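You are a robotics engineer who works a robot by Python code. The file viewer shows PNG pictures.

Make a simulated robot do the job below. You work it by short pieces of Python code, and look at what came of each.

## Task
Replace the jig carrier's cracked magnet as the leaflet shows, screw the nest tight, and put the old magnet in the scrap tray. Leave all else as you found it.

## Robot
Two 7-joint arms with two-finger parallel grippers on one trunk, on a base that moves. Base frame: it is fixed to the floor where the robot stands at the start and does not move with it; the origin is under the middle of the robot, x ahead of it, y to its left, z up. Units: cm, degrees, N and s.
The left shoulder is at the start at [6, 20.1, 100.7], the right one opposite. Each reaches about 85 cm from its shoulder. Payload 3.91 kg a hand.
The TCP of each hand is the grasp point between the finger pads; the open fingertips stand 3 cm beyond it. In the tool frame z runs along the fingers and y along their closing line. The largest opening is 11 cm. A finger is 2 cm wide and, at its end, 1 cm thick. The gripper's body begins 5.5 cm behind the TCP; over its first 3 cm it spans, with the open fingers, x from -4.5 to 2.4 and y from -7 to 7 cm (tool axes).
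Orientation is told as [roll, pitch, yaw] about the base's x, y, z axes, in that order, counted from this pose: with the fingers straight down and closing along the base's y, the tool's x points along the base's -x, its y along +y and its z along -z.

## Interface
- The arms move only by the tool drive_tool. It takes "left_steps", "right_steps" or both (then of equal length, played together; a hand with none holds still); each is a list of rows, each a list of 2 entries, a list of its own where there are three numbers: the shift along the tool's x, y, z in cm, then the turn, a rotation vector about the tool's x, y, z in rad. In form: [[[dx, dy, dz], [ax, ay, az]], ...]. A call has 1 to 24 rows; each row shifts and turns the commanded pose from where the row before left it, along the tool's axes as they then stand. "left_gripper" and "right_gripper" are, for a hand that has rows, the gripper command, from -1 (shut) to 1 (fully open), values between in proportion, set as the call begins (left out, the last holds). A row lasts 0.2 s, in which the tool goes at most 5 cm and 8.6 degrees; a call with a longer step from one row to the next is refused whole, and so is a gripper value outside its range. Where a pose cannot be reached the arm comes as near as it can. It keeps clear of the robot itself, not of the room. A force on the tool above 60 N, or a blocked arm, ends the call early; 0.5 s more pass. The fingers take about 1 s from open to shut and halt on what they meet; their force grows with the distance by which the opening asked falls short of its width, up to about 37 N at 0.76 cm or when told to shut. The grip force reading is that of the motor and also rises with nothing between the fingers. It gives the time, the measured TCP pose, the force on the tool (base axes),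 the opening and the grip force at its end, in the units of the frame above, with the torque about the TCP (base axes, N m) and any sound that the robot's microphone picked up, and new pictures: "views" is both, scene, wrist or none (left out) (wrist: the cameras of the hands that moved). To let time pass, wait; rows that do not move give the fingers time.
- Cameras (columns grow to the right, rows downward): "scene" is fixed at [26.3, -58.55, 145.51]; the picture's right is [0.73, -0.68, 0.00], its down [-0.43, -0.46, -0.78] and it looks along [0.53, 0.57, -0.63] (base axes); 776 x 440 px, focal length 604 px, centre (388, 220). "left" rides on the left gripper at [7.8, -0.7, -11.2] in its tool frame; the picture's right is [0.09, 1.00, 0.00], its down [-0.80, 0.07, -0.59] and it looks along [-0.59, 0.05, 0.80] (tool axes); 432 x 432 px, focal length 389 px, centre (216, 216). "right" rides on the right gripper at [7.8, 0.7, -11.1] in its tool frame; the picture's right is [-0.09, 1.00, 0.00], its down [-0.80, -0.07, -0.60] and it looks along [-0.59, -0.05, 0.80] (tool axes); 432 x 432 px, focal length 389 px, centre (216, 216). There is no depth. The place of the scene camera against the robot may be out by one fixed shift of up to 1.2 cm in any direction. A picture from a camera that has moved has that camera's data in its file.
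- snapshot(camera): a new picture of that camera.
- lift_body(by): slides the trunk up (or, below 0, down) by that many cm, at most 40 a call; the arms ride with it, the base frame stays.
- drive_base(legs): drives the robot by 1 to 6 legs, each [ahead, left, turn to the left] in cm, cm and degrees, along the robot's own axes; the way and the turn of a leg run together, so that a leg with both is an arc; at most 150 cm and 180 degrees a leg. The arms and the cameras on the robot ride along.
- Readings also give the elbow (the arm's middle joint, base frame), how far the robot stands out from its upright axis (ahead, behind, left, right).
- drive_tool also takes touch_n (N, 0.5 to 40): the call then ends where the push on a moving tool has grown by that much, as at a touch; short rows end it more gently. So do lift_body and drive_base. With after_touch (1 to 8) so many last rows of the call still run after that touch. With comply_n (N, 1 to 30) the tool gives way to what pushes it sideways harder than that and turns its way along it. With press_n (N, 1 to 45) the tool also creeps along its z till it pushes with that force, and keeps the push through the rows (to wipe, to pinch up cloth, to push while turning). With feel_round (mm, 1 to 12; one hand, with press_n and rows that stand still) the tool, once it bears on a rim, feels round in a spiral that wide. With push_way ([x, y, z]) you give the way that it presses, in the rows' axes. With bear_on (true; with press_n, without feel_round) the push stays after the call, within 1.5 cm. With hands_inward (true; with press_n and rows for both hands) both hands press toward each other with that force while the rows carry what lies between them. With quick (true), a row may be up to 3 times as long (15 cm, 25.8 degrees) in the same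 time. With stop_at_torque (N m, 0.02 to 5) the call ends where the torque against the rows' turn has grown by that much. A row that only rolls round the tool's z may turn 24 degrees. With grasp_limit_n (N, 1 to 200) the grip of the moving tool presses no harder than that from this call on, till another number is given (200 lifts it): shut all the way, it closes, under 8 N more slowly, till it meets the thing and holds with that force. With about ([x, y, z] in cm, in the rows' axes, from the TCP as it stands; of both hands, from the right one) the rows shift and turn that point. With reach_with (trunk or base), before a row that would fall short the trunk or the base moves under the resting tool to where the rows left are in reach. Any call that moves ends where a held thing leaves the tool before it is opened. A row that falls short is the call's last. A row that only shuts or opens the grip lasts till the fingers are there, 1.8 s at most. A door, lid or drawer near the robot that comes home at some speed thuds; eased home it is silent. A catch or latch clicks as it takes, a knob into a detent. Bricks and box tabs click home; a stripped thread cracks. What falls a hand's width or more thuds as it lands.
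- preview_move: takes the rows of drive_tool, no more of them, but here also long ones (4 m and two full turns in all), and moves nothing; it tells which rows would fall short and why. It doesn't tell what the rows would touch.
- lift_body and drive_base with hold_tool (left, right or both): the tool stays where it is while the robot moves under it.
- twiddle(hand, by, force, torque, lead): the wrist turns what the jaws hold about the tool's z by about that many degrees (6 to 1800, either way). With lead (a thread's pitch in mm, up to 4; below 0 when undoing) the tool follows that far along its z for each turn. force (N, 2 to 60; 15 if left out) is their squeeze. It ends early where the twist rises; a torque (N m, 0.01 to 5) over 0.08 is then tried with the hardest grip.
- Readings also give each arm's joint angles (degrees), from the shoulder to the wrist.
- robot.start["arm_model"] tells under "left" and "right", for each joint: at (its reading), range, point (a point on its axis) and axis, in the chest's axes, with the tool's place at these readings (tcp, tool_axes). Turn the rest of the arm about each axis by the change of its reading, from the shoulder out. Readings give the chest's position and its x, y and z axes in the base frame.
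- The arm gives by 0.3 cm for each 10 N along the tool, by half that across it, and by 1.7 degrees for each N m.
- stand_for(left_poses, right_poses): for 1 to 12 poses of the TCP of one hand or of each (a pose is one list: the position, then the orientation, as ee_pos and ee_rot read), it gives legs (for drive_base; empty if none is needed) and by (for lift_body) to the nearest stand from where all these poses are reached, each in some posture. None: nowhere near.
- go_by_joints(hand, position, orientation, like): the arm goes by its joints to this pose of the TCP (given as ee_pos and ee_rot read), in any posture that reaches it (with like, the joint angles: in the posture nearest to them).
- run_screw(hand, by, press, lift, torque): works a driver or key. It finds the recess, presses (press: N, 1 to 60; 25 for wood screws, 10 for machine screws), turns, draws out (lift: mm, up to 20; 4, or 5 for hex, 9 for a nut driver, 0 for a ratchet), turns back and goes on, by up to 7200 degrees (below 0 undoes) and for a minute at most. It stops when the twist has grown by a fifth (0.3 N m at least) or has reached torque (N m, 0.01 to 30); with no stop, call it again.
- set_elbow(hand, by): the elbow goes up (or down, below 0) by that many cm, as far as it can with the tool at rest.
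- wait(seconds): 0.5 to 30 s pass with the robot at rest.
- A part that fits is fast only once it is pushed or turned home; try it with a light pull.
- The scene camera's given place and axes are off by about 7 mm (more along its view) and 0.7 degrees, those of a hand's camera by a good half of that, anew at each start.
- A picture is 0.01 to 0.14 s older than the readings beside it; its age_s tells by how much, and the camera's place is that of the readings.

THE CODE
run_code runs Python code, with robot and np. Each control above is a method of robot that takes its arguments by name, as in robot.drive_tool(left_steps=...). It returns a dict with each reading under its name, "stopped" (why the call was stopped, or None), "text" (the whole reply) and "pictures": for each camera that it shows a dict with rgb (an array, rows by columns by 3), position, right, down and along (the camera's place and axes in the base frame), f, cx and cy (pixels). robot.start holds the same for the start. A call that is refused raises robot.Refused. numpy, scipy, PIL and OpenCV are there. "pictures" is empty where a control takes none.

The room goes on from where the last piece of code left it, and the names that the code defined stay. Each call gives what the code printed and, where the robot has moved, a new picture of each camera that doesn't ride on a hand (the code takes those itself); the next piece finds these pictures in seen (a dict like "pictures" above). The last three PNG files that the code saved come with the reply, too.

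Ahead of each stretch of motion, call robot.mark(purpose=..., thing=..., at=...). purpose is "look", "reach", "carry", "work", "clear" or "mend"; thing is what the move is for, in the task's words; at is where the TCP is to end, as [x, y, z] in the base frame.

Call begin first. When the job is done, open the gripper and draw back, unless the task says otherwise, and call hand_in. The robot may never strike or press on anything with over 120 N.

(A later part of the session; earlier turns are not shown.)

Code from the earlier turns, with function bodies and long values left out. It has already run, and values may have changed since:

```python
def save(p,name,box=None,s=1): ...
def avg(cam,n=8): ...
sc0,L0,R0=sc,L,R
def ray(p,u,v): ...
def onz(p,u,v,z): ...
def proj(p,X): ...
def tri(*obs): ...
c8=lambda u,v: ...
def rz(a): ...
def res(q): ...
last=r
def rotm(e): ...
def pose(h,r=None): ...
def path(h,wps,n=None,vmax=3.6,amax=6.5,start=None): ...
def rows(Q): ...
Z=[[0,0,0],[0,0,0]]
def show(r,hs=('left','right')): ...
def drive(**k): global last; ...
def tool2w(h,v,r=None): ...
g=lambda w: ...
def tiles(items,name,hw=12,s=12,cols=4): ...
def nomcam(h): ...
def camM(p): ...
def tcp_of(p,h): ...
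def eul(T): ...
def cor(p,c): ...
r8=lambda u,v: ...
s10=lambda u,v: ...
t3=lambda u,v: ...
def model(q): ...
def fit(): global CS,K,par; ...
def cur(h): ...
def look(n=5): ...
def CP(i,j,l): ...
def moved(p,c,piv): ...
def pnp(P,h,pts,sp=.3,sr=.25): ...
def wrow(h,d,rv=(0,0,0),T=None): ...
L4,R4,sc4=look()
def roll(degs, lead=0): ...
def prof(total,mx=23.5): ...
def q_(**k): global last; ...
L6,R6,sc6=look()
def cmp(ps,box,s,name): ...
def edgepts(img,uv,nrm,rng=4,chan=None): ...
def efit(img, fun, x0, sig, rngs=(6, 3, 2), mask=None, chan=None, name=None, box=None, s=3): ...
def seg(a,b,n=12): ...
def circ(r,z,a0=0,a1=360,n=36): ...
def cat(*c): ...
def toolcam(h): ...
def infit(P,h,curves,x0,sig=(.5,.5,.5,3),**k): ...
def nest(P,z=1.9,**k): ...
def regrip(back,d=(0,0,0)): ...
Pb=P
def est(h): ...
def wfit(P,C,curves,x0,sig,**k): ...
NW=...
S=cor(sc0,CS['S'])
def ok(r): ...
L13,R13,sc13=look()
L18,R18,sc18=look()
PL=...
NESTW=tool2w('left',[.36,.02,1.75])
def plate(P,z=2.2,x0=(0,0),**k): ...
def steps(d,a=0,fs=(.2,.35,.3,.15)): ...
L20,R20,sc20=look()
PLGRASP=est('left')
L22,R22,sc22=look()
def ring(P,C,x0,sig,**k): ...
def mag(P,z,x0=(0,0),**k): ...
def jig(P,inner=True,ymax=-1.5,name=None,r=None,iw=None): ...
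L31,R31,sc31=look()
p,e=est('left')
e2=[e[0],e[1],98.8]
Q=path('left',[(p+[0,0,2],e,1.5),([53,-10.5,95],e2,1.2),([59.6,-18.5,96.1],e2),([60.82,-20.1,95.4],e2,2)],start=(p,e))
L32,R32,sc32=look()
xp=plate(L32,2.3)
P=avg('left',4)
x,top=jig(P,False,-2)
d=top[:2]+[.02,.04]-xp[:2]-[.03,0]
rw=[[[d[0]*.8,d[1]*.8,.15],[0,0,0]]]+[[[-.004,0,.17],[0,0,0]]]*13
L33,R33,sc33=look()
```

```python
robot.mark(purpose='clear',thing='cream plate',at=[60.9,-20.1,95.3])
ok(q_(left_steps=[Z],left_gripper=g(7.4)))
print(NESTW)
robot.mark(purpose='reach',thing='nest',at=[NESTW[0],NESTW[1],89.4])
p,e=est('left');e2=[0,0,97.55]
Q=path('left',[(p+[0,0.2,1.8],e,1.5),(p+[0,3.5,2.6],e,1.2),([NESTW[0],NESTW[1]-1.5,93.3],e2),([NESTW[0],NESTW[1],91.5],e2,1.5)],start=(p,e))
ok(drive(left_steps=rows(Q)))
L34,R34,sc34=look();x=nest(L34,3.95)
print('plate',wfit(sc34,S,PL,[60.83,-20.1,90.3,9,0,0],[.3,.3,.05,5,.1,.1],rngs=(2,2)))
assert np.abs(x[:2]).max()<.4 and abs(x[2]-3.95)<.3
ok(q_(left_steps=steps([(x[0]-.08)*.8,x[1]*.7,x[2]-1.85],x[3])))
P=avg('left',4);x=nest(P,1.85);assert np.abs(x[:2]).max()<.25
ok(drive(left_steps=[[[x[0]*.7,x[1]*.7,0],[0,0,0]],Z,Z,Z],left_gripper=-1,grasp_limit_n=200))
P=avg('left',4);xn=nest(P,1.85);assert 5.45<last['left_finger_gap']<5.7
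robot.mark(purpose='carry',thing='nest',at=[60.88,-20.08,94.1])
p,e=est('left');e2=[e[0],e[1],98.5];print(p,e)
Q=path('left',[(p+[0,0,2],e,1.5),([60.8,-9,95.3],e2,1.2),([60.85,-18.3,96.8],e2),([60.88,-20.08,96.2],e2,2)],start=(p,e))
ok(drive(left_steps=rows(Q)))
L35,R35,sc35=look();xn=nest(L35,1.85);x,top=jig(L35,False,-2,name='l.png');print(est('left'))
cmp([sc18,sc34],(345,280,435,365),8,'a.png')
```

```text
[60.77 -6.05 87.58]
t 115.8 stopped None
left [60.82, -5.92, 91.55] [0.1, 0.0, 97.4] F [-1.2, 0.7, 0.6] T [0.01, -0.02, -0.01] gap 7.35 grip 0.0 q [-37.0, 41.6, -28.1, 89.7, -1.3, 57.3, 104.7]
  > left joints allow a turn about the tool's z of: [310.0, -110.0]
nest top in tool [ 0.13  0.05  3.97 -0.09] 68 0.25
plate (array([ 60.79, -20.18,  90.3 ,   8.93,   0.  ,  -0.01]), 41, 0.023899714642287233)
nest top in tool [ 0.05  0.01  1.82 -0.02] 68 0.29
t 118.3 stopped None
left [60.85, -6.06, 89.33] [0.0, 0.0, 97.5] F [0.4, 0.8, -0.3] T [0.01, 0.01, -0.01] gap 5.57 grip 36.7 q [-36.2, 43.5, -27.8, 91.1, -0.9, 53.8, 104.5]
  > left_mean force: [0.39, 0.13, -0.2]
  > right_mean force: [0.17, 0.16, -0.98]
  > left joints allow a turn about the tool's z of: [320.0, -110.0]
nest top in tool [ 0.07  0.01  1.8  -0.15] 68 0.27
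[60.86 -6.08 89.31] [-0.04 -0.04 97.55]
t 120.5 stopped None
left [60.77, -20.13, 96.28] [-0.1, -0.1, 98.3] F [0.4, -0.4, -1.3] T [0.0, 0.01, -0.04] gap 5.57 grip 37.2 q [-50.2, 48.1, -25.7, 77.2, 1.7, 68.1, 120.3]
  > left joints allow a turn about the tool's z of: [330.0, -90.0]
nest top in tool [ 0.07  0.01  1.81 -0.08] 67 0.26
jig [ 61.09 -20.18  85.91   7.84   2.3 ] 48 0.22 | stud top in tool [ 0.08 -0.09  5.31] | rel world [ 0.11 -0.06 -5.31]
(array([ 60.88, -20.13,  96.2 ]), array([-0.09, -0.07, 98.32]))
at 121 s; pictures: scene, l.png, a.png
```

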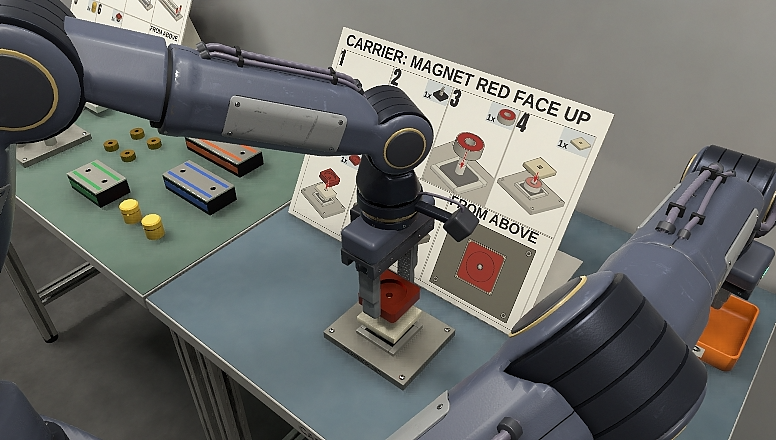

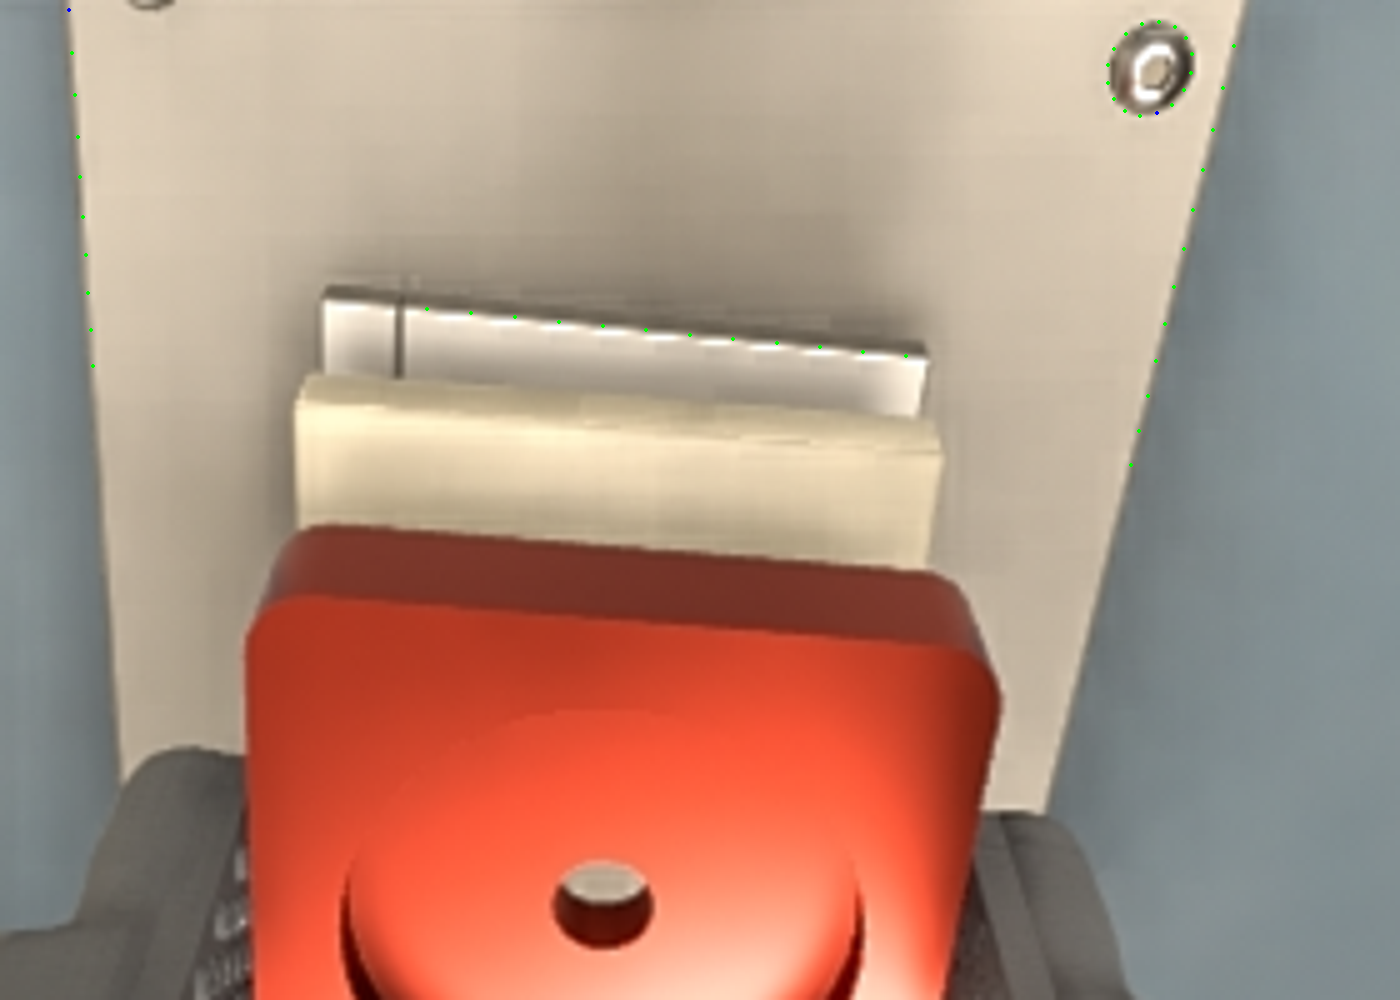

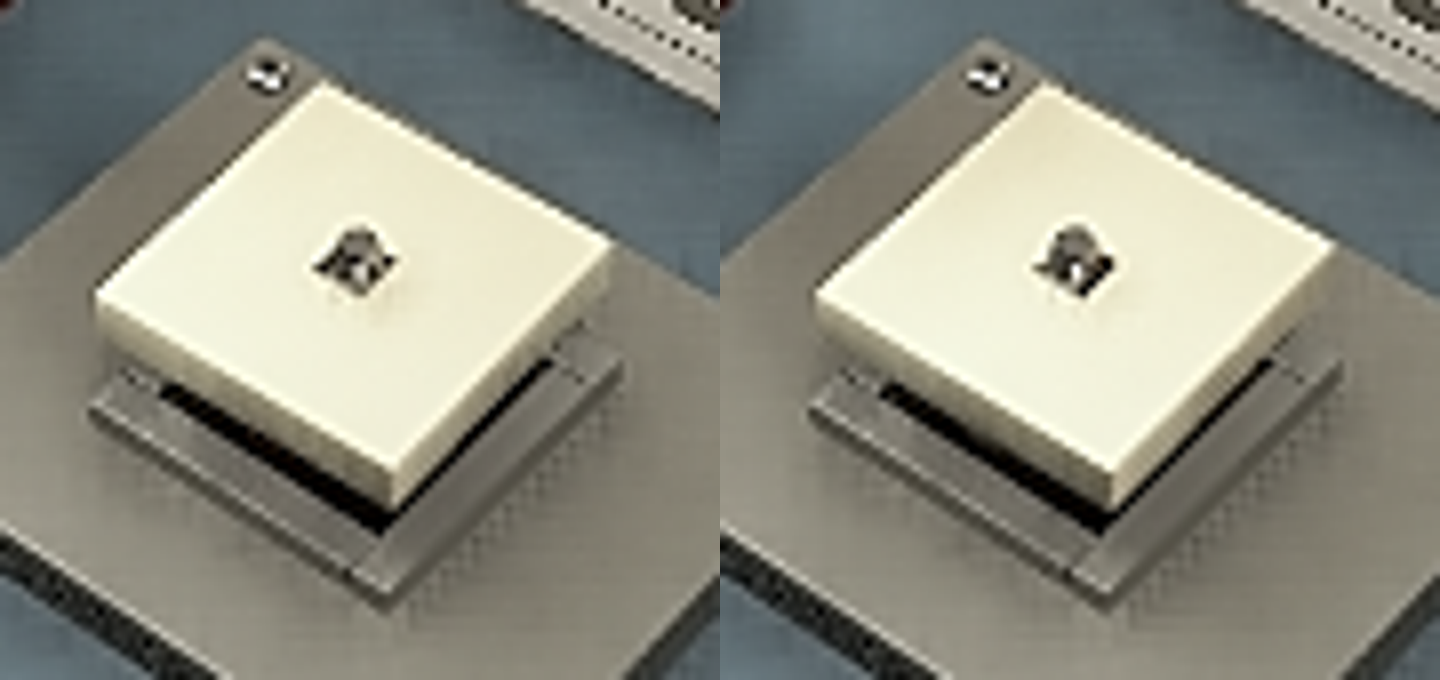

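```python
ok(q_(left_steps=steps([-.04,-.04,1.6]),touch_n=6))
P=avg('left',4);x,top=jig(P,False,-2);show(last,['left'])
d=top[:2]+[.02,.03]-xn[:2]-[.02,0];print('corr',d);assert np.abs(d).max()<.2
rw=[[[d[0]*.7,d[1]*.7,.1],[0,0,0]]]+[[[0,0,.12],[0,0,0]]]*7
r=drive(left_steps=rw,touch_n=4)
L36,R36,sc36=look();print(est('left'));nest(L36,1.8);jig(L36,False,-2)
cmp([L13,L36],(120,65,305,255),4,'l.png');cmp([sc13,sc36],(345,270,435,365),8,'a.png')
```

```text
jig [ 60.91 -20.17  85.91   7.91   2.3 ] 49 0.22 | stud top in tool [ 0.13 -0.05  3.69] | rel world [ 0.07 -0.12 -3.69]
t 121.7 stopped None
left [60.7, -20.02, 94.66] [0.0, -0.1, 98.3] F [0.4, -0.7, -0.8] T [0.02, 0.0, -0.04] gap 5.57 grip 36.8 q [-49.7, 49.1, -25.5, 78.6, 1.9, 65.7, 120.0]
  > left joints allow a turn about the tool's z of: [330.0, -90.0]
corr [ 0.07 -0.03]
t 124.0 stopped stopped in row 8 (left hand): the force on the tool changed by as much as was asked; the commanded pose now lies on the row's line, as far along as the tool got
left [60.92, -20.03, 94.07] [-0.1, 0.0, 98.3] F [2.1, -1.1, 0.6] T [-0.04, -0.02, -0.02] gap 5.57 grip 37.0 q [-49.5, 49.5, -25.4, 79.0, 2.0, 64.8, 119.8]
  > left joints allow a turn about the tool's z of: [330.0, -90.0]
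  > stopped in row 8 (left hand): the force on the tool changed by as much as was asked; the commanded pose now lies on the row's line, as far along as the tool got
(array([ 60.89, -20.01,  94.01]), array([-0.1 ,  0.03, 98.33]))
nest top in tool [ 0.06  0.01  1.82 -0.17] 67 0.23
jig [ 60.86 -20.1   85.9    7.96   2.3 ] 49 0.21 | stud top in tool [0.1  0.01 3.15] | rel world [ 0.01 -0.1  -3.15]
at 124 s; pictures: scene, l.png, a.png
```

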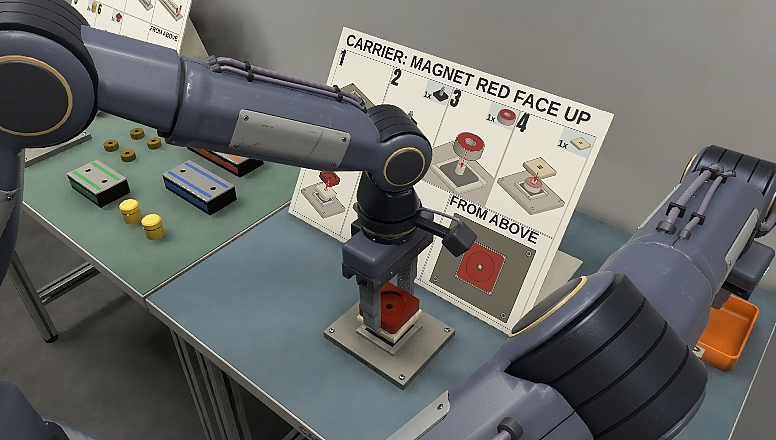

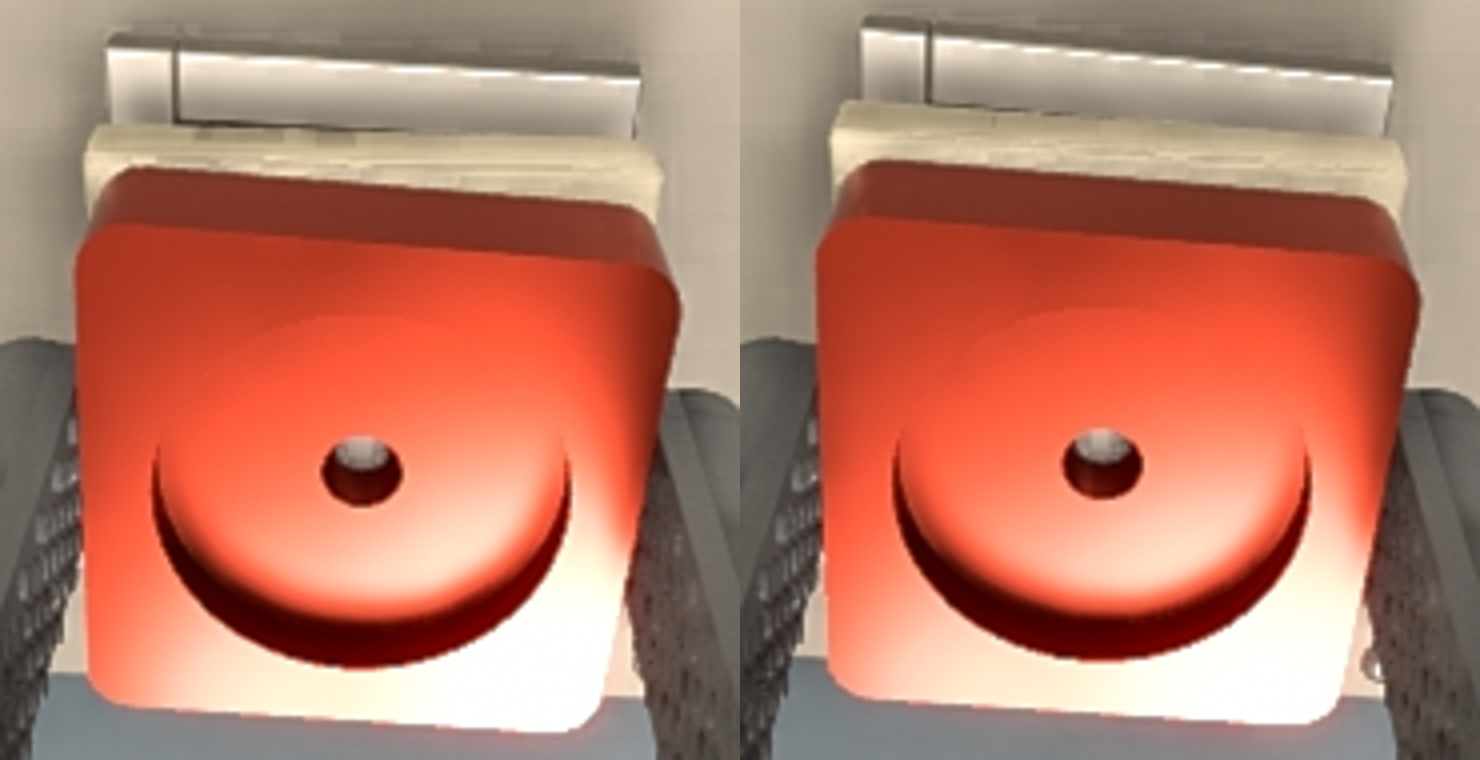

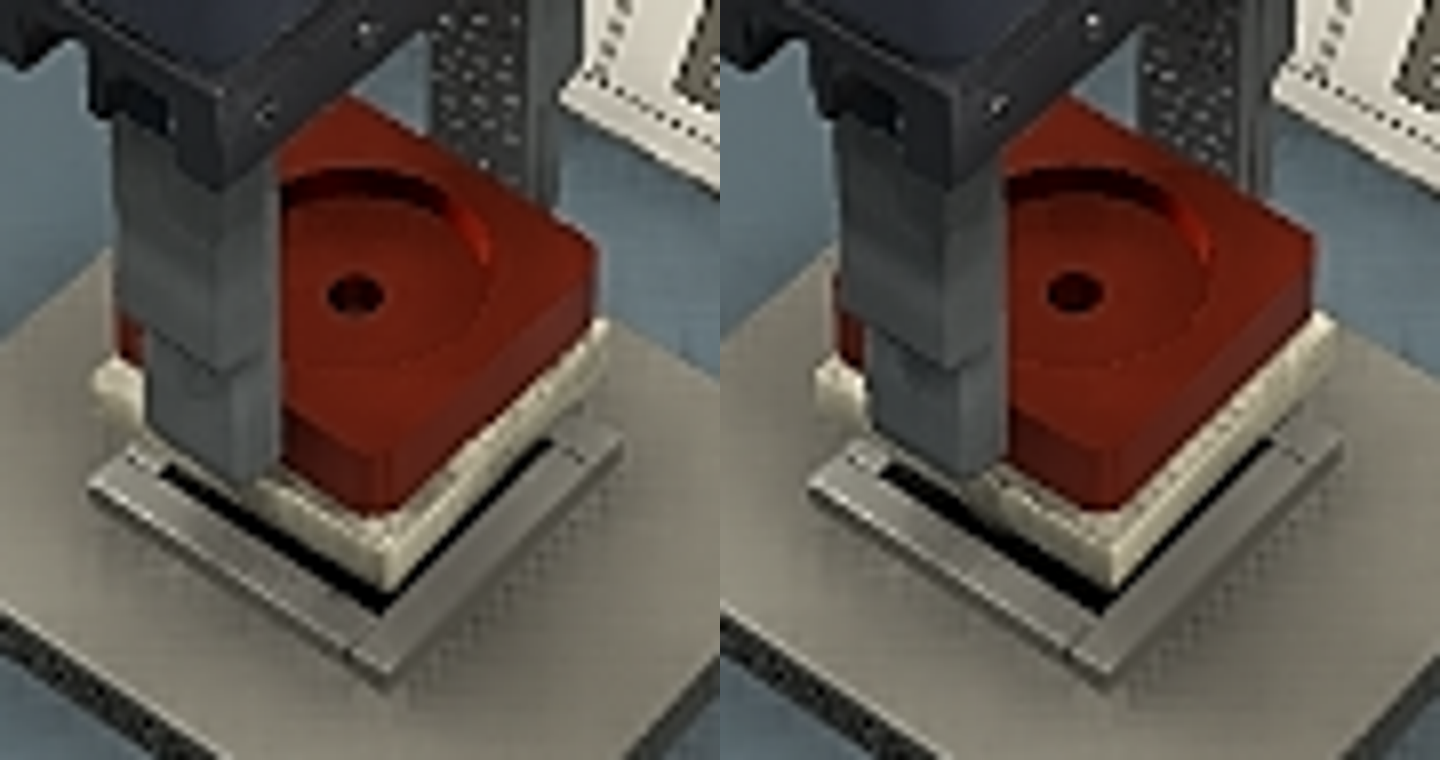

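```python
robot.mark(purpose='work',thing='nest',at=[60.88,-20.05,93.7])
a=[-3,-5,-8,-12,-17]+[-23]*8+[-21,-13,-7];print(sum(a))
r=drive(left_steps=[[[0,0,.1],[0,0,0]]]+roll(a,.125),stop_at_torque=.4);tin=270
L37,R37,sc37=look();print(est('left'));nest(L37,1.8)
cmp([L36,L37,Pb],(192,164,228,200),12,'l.png');cmp([sc36,sc37],(345,270,435,365),8,'a.png')
```

```text
-270
t 127.7 stopped None
left [60.82, -20.09, 94.14] [0.1, 0.0, -171.8] F [-0.7, -3.3, 1.9] T [-0.13, 0.15, 0.04] gap 5.57 grip 36.5 q [-14.5, 51.3, 33.1, 79.2, -42.3, 74.6, -121.2]
  > left joints allow a turn about the tool's z of: [60.0, -360.0]
(array([ 60.89, -20.04,  93.99]), array([   0.21,    0.06, -171.76]))
nest top in tool [ 0.05  0.01  1.85 -0.08] 66 0.23
at 128 s; pictures: scene, l.png, a.png
```

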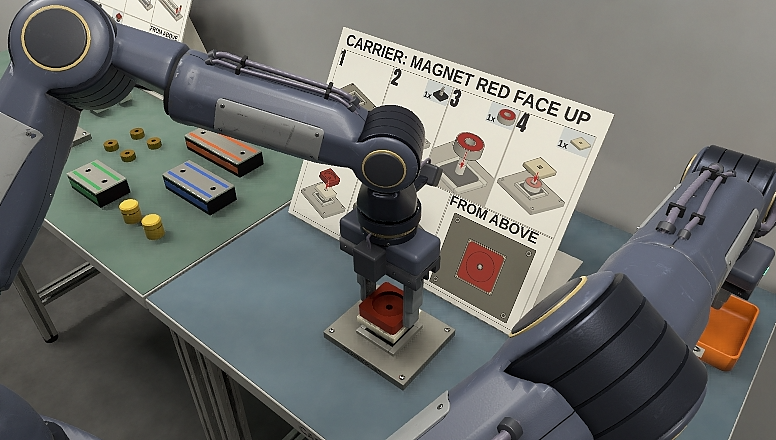

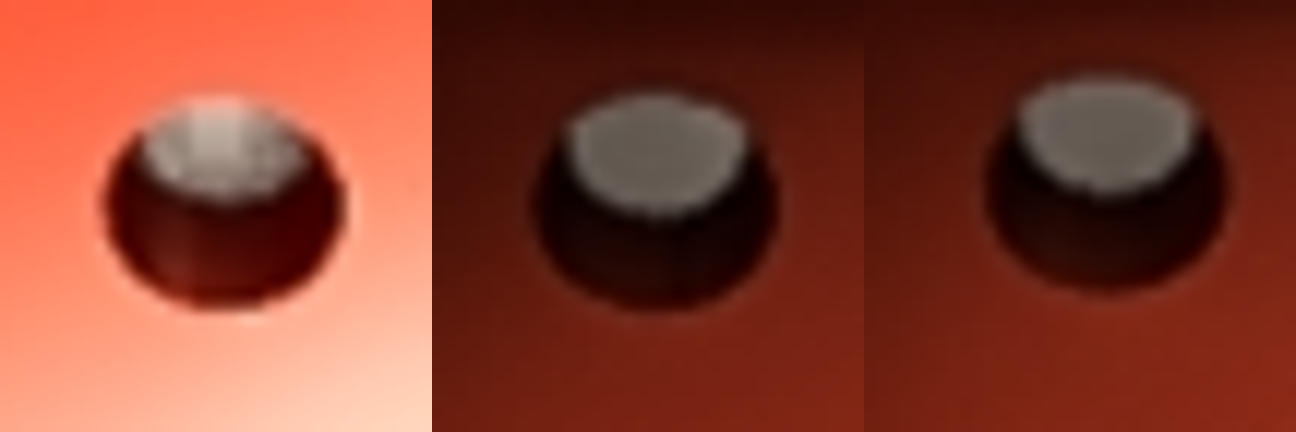

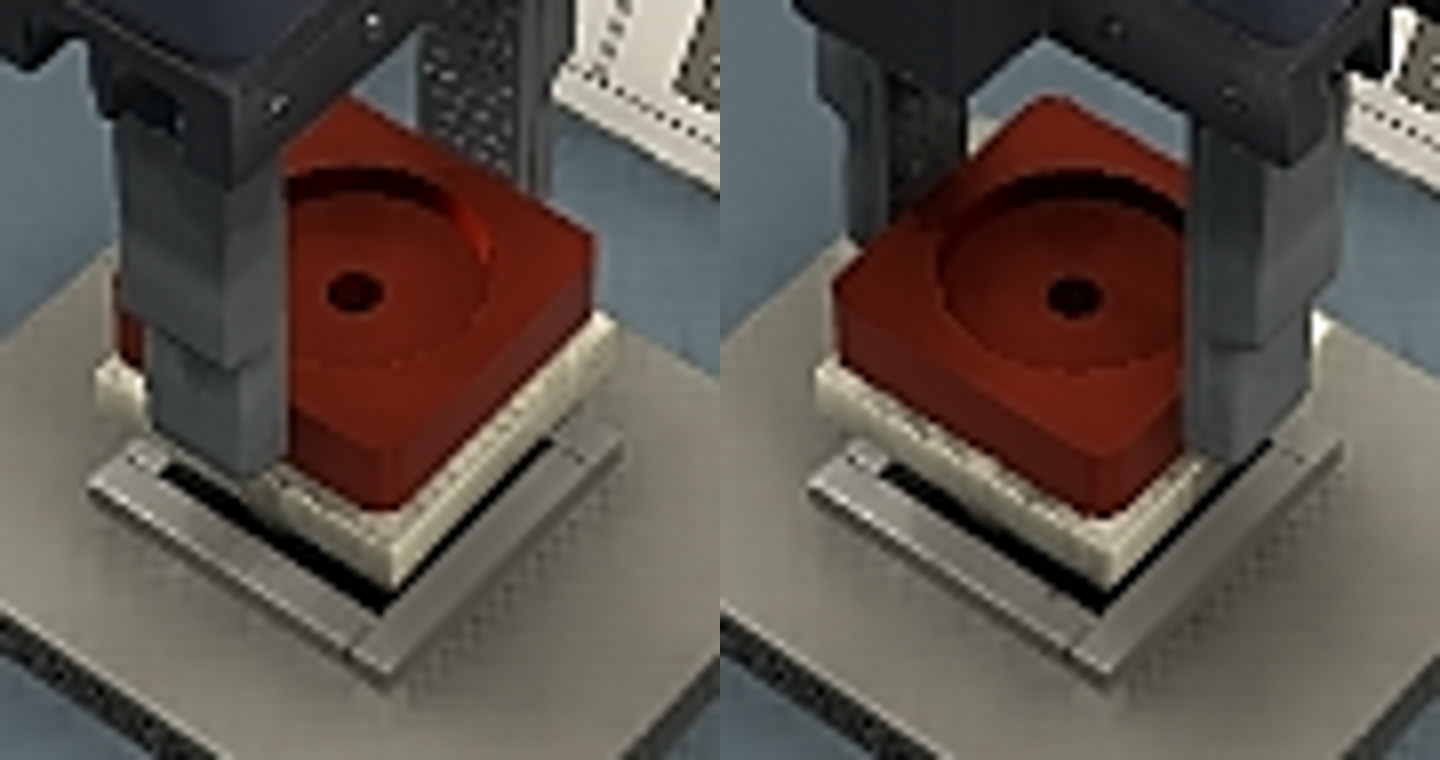

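```python
Ls=[L37]
for k in range(2):
    P,x=regrip(270)
    assert np.abs(x[:2]).max()<.25 and abs(x[3])<3 and 1.6<x[2]<2.1
    ok(q_(left_steps=[[[x[0]*.7,x[1]*.7,(x[2]-1.85)*.7],[0,0,0]],Z,Z,Z],left_gripper=-1));print(last['left_finger_gap'],last['left_grip_force'],last['left_ee_pos'],last['left_force'])
    assert 5.45<last['left_finger_gap']<5.68
    r=drive(left_steps=roll(prof(-270),.125),stop_at_torque=.4);tin+=270
    P=avg('left',4);nest(P,1.85);Ls.append(P);ok(r)
sc38=avg('scene')
cmp(Ls+[L6],(192,164,228,200),10,'l.png');cmp([sc37,sc38],(345,270,435,365),8,'a.png')
```

```text
nest top in tool [0.08 0.05 1.67 0.46] 68 0.25
5.59 36.8 [60.79, -20.02, 94.08] [1.3, -2.4, 0.9]
t 136.3 stopped None
left [60.84, -19.93, 93.96] [0.0, -0.2, -171.6] F [-1.5, 0.8, 1.7] T [-0.03, -0.01, 0.05] gap 5.59 grip 36.8 q [-15.4, 51.4, 31.9, 78.8, -41.5, 74.6, -121.6]
  > left joints allow a turn about the tool's z of: [60.0, -360.0]
nest top in tool [-0.    0.01  1.88  0.42] 63 0.24
nest top in tool [-0.01 -0.04  1.81  0.73] 68 0.25
5.56 36.8 [60.87, -20.07, 93.84] [-0.5, -1.1, 2.6]
t 145.0 stopped None
left [60.85, -19.99, 93.87] [0.4, 0.2, -172.1] F [1.4, -2.1, -0.5] T [-0.12, 0.0, 0.01] gap 5.56 grip 37.0 q [-14.0, 51.6, 33.7, 79.5, -43.0, 74.3, -121.0]
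  > left joints allow a turn about the tool's z of: [60.0, -360.0]
nest top in tool [-0.03  0.01  1.85  0.54] 63 0.21
at 145 s; pictures: scene, l.png, a.png
```

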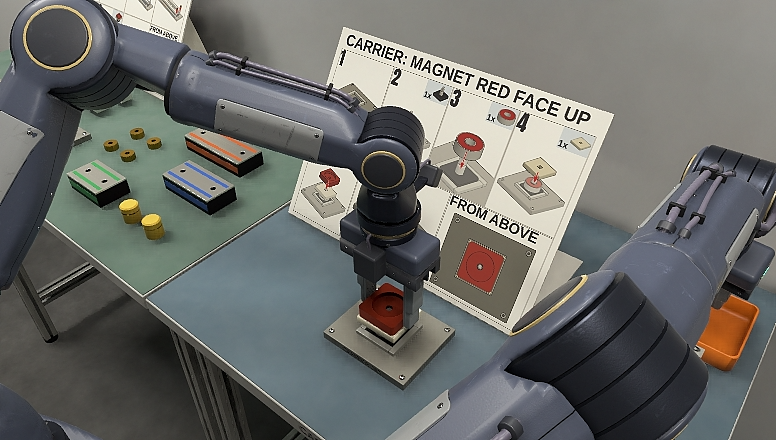

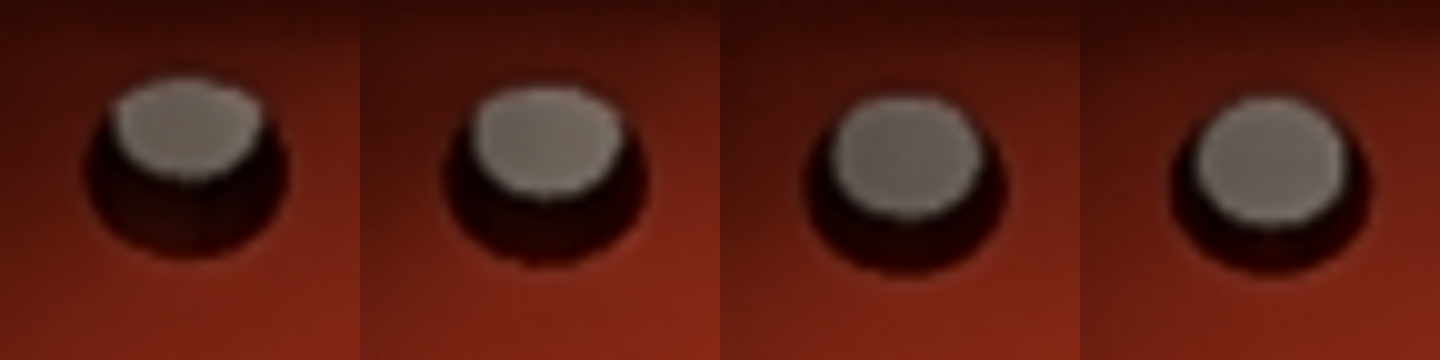

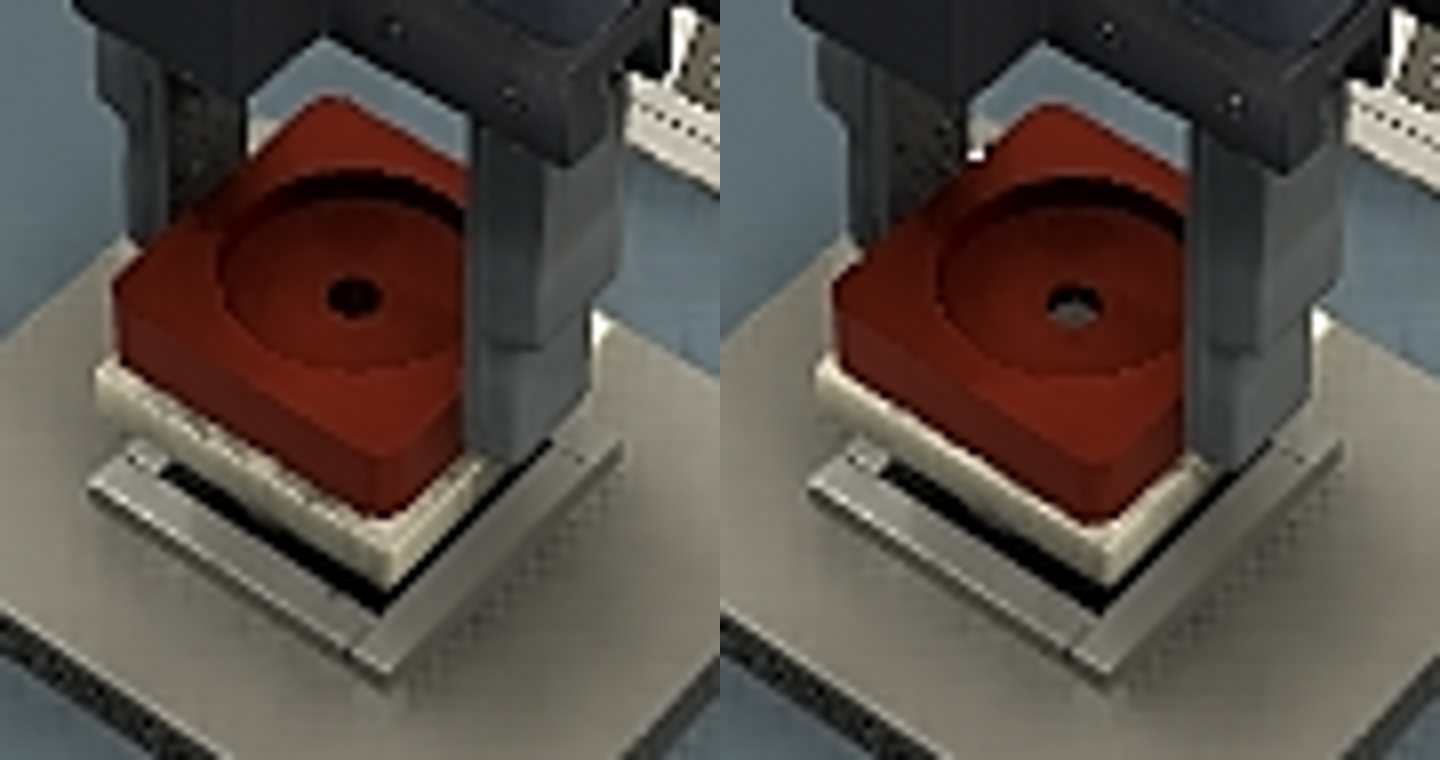

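```python
P,x=regrip(270)
assert np.abs(x[:2]).max()<.25 and abs(x[3])<3 and 1.6<x[2]<2.1
ok(q_(left_steps=[[[x[0]*.7,x[1]*.7,(x[2]-1.83)*.7],[0,0,0]],Z,Z,Z],left_gripper=-1));print(last['left_finger_gap'],last['left_grip_force'],last['left_ee_pos'],last['left_force'])
assert 5.45<last['left_finger_gap']<5.68
a=[-10,-20]+[-23]*7+[-20,-15,-10,-8,-6,-5,-4,-4]+[-3]*6;print(sum(a),len(a))
r=drive(left_steps=roll(a,.125),stop_at_torque=.45)
L39,R39,sc39=look();nest(L39,1.85)
cmp([L6,L39,L4],(192,164,228,200),12,'r.png');cmp([sc4,sc39],(345,270,435,365),8,'a.png');save(L39,'l.png',s=2)
```

```text
nest top in tool [0.09 0.01 1.83 0.97] 68 0.24
5.6 37.0 [60.82, -20.15, 93.78] [0.8, -1.5, 0.7]
-281 23
t 155.6 stopped None
left [60.95, -20.08, 93.61] [-0.1, 0.3, 177.8] F [3.2, 0.5, 1.2] T [0.17, -0.13, 0.27] gap 5.6 grip 36.7 q [-13.5, 52.4, 35.3, 79.2, -44.4, 75.4, -130.2]
  > left joints allow a turn about the tool's z of: [50.0, -360.0]
nest top in tool [-0.04  0.01  1.85  0.81] 66 0.24
at 156 s; pictures: scene, r.png, a.png, l.png
```

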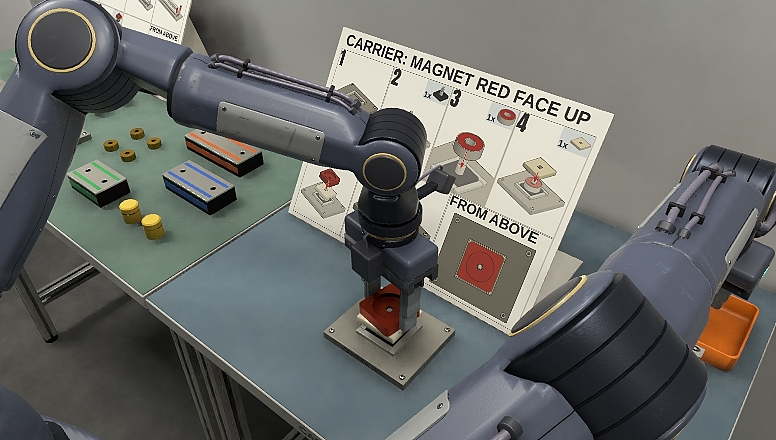

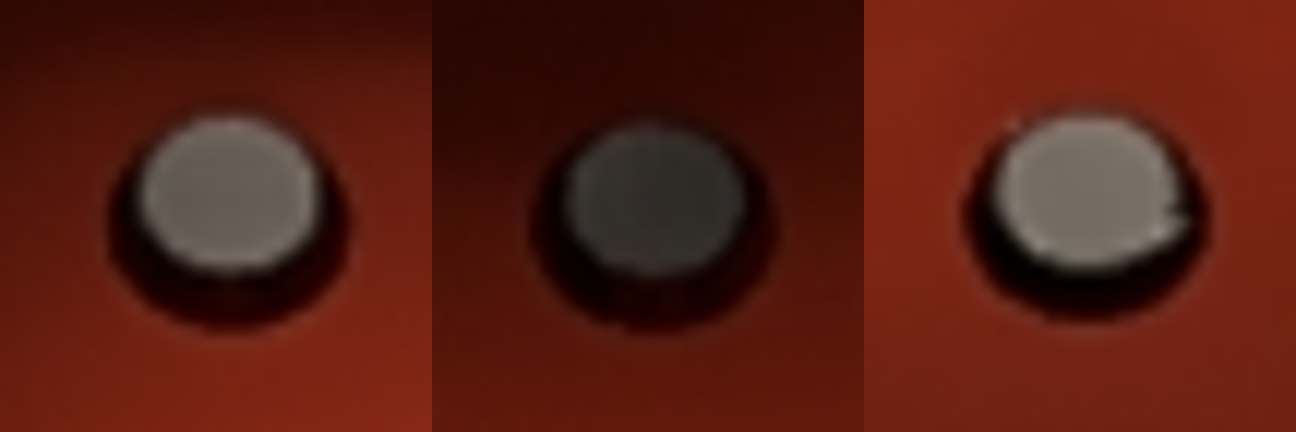

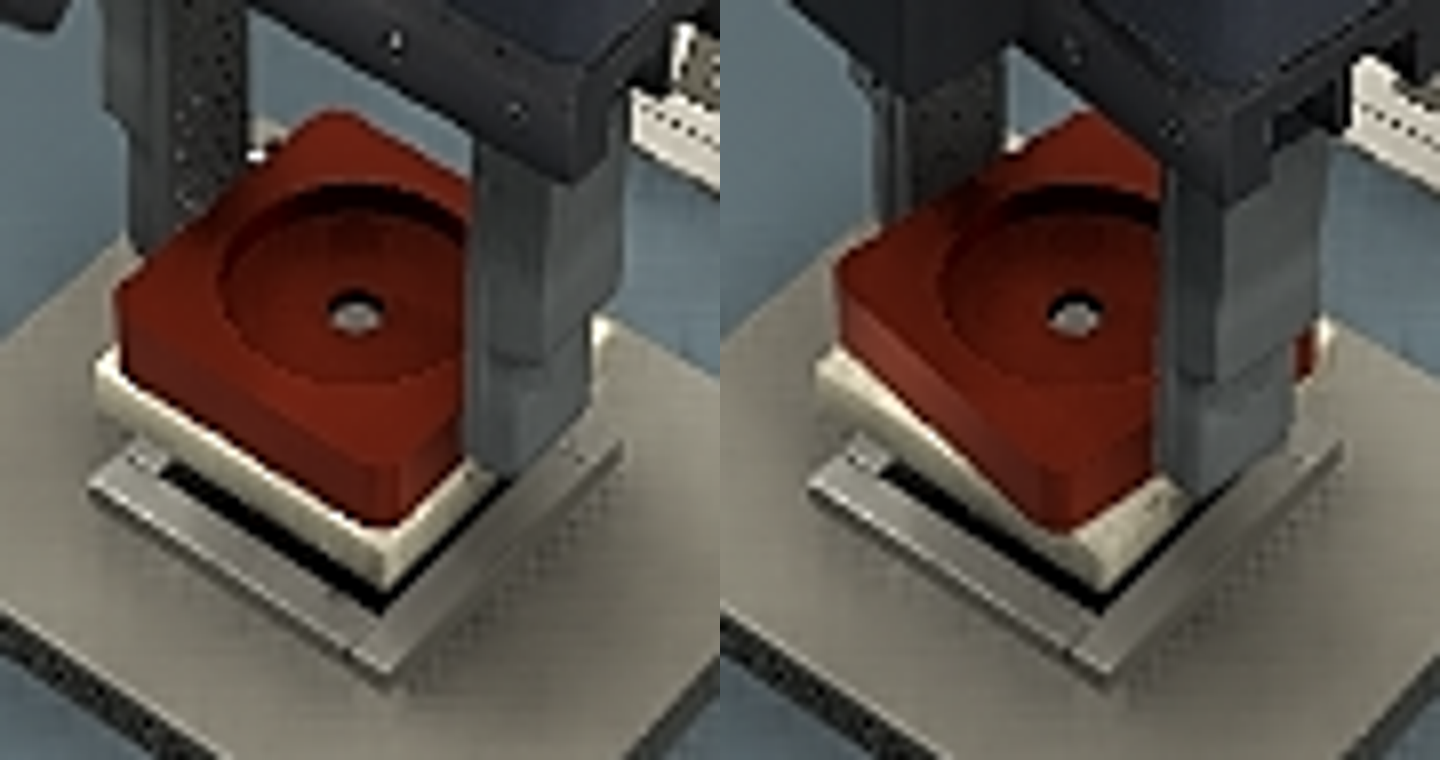

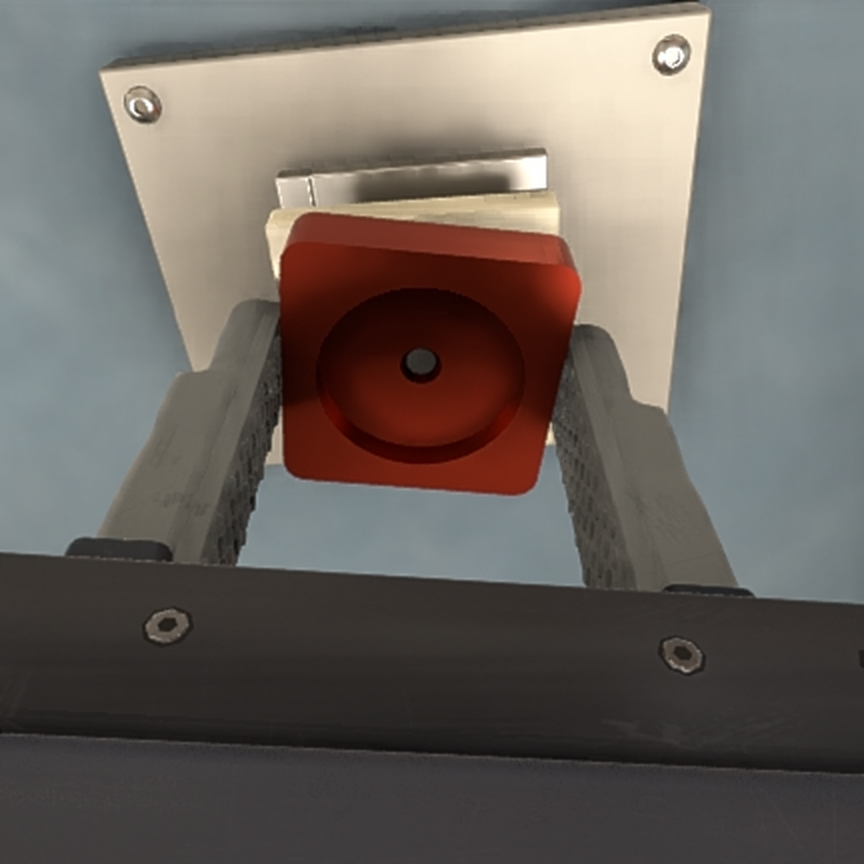

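```python
r=drive(left_steps=roll([-2]*18,.125),stop_at_torque=.35)
L40,R40,sc40=look();nest(L40,1.85);save(L40,'l.png',s=2);cmp([sc39,sc40],(345,270,435,365),8,'a.png')
```

```text
t 158.4 stopped stopped in row 9 (left hand): the torque grew by the amount asked; the commanded pose is now the measured one
left [60.95, -20.1, 93.6] [-0.1, 0.0, 161.8] F [0.2, 0.0, 0.6] T [-0.01, 0.08, 0.01] gap 5.6 grip 37.0 q [-12.1, 53.4, 38.0, 79.0, -46.4, 76.8, -145.3]
  > left joints allow a turn about the tool's z of: [30.0, -360.0]
  > stopped in row 9 (left hand): the torque grew by the amount asked; the commanded pose is now the measured one
nest top in tool [-0.02  0.01  1.85  0.34] 65 0.24
at 158 s; pictures: scene, l.png, a.png
```

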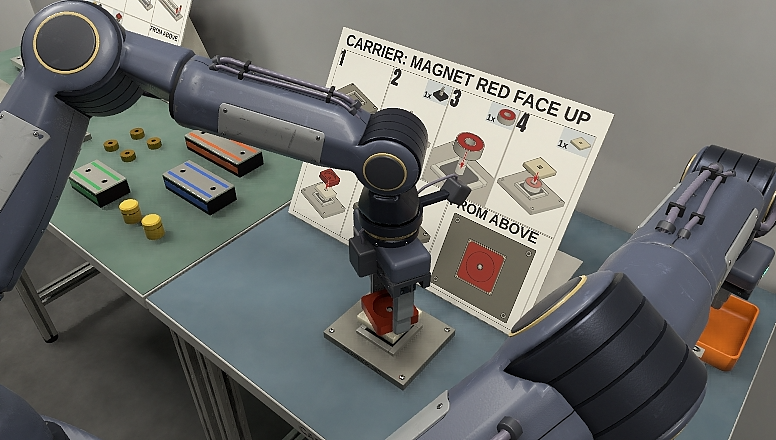

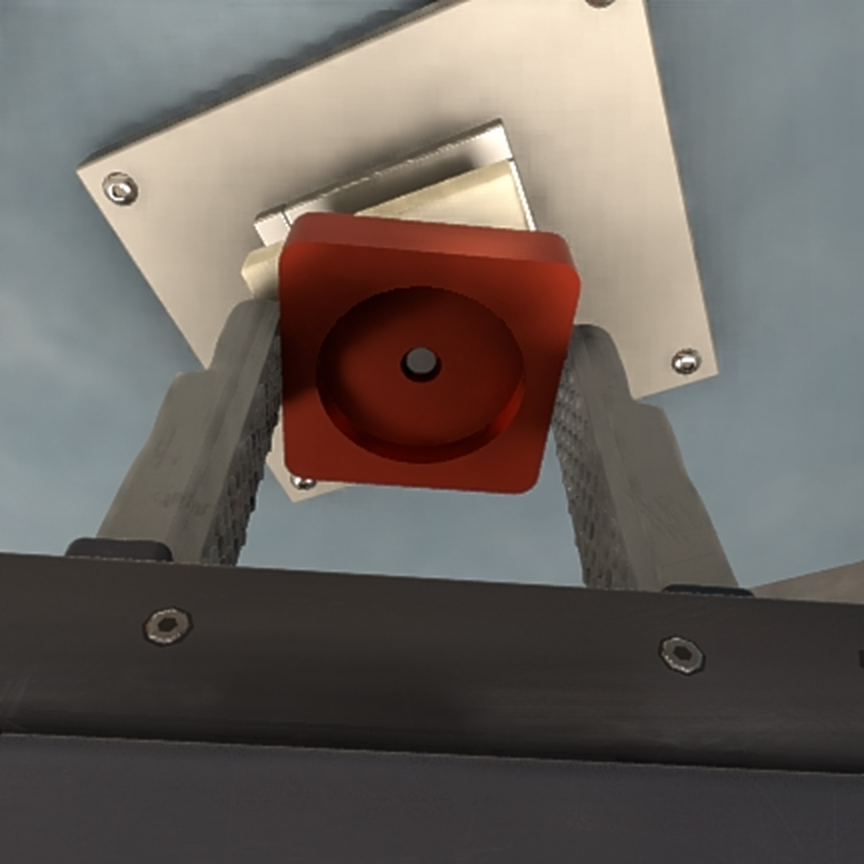

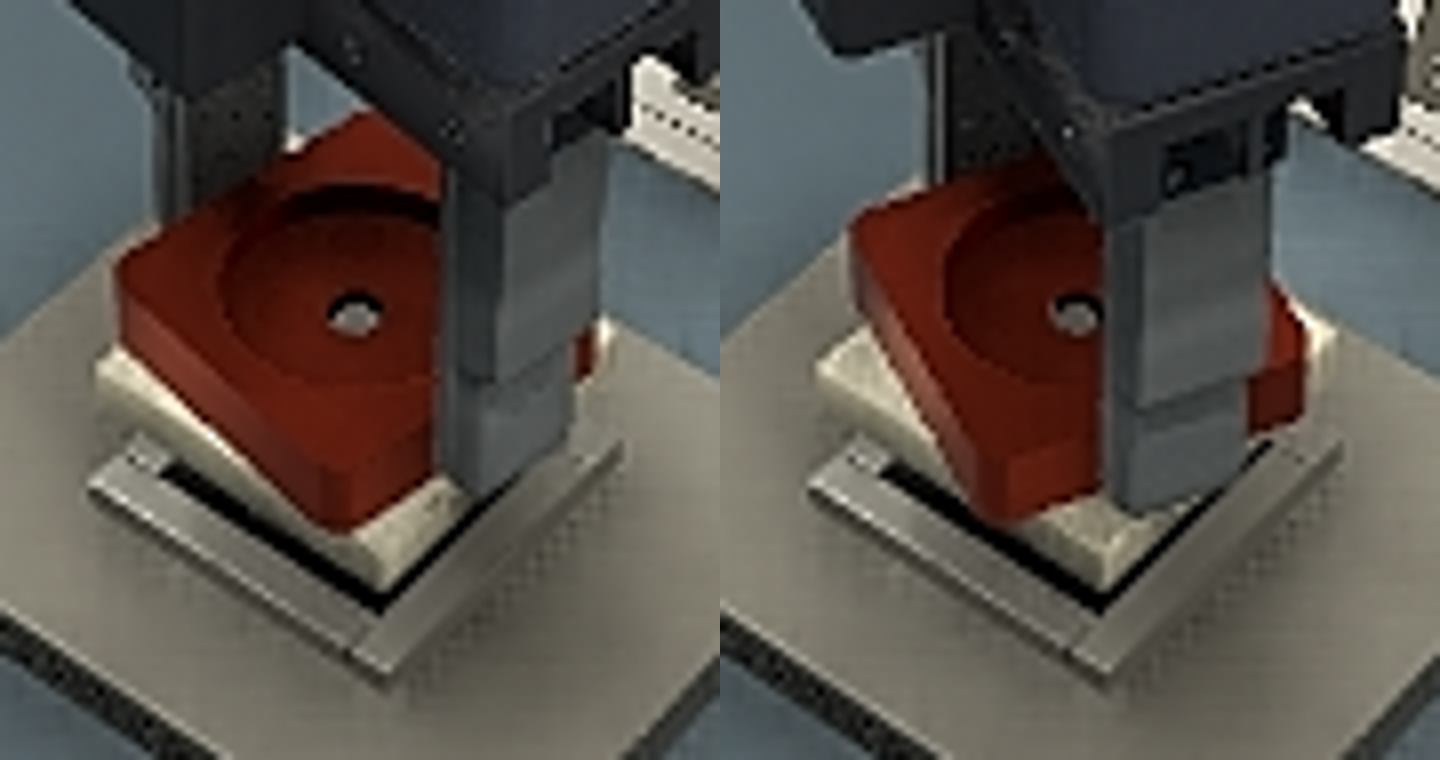

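```python
robot.mark(purpose='clear',thing='nest',at=[53,-10,103])
ok(q_(left_steps=[Z],left_gripper=g(8)));assert last['left_finger_gap']>7.5
robot.mark(purpose='carry',thing='old magnet',at=[89.9,-45.1,89.6])
pl,el=est('left');pr,er=est('right')
QL=path('left',[(pl+[0,0,3],el,2),([53,-10,103],el)],start=(pl,el),n=10)
QR=path('right',[([89.9,-45.1,90.4],er)],start=(pr,er),n=10)
print(robot.preview_move(left_steps=rows(QL),right_steps=rows(QR))['text'])
ok(drive(left_steps=rows(QL),right_steps=rows(QR),left_gripper=1))
r=drive(right_steps=[wrow('right',[0,0,-.16])]*10,touch_n=3)
L41,R41,sc41=look();print(est('right'));save(R41,'r.png',s=2);save(L41,'l.png',s=2)
print('S now',wfit(sc41,S,NW,[60.83,-20.1,91.75,-18.5,0,0],[.05,.05,.5,5,3,3],rngs=(2,2)))
cmp([sc0,sc41],(345,270,435,365),8,'a.png')
```

```text
every row is in reach
t 161.7 stopped None
left [52.91, -10.19, 103.09] [0.1, 0.2, 161.7] F [-0.1, 0.0, 0.4] T [-0.01, -0.01, 0.0] gap 10.97 grip 0.1 q [2.0, 28.4, 45.4, 95.2, -35.1, 80.9, -153.2]
right [90.04, -45.19, 90.33] [0.2, -24.9, 2.3] F [0.4, 0.3, -0.7] T [-0.01, 0.03, 0.01] gap 4.02 grip 21.1 q [13.1, 56.9, 11.5, 44.9, -32.5, 52.9, 5.8]
  > left joints allow a turn about the tool's z of: [40.0, -350.0]
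  > right joints allow a turn about the tool's z of: [180.0, -180.0]
t 163.5 stopped stopped in row 7 (right hand): the force on the tool changed by as much as was asked; the commanded pose now lies on the row's line, as far along as the tool got
right [89.95, -45.1, 89.78] [0.3, -25.0, 2.4] F [0.5, -0.5, 0.4] T [0.01, 0.02, 0.0] gap 4.02 grip 21.1 q [13.2, 57.6, 11.3, 44.8, -32.5, 52.1, 5.8]
  > right joints allow a turn about the tool's z of: [180.0, -180.0]
  > stopped in row 7 (right hand): the force on the tool changed by as much as was asked; the commanded pose now lies on the row's line, as far along as the tool got
(array([ 89.94, -45.11,  89.73]), array([  0.33, -25.04,   2.29]))
S now (array([ 60.86, -20.14,  91.69, -18.1 ,   0.69,  -0.03]), 83, 0.030444425238011143)
at 164 s; pictures: scene, r.png, l.png, a.png
```

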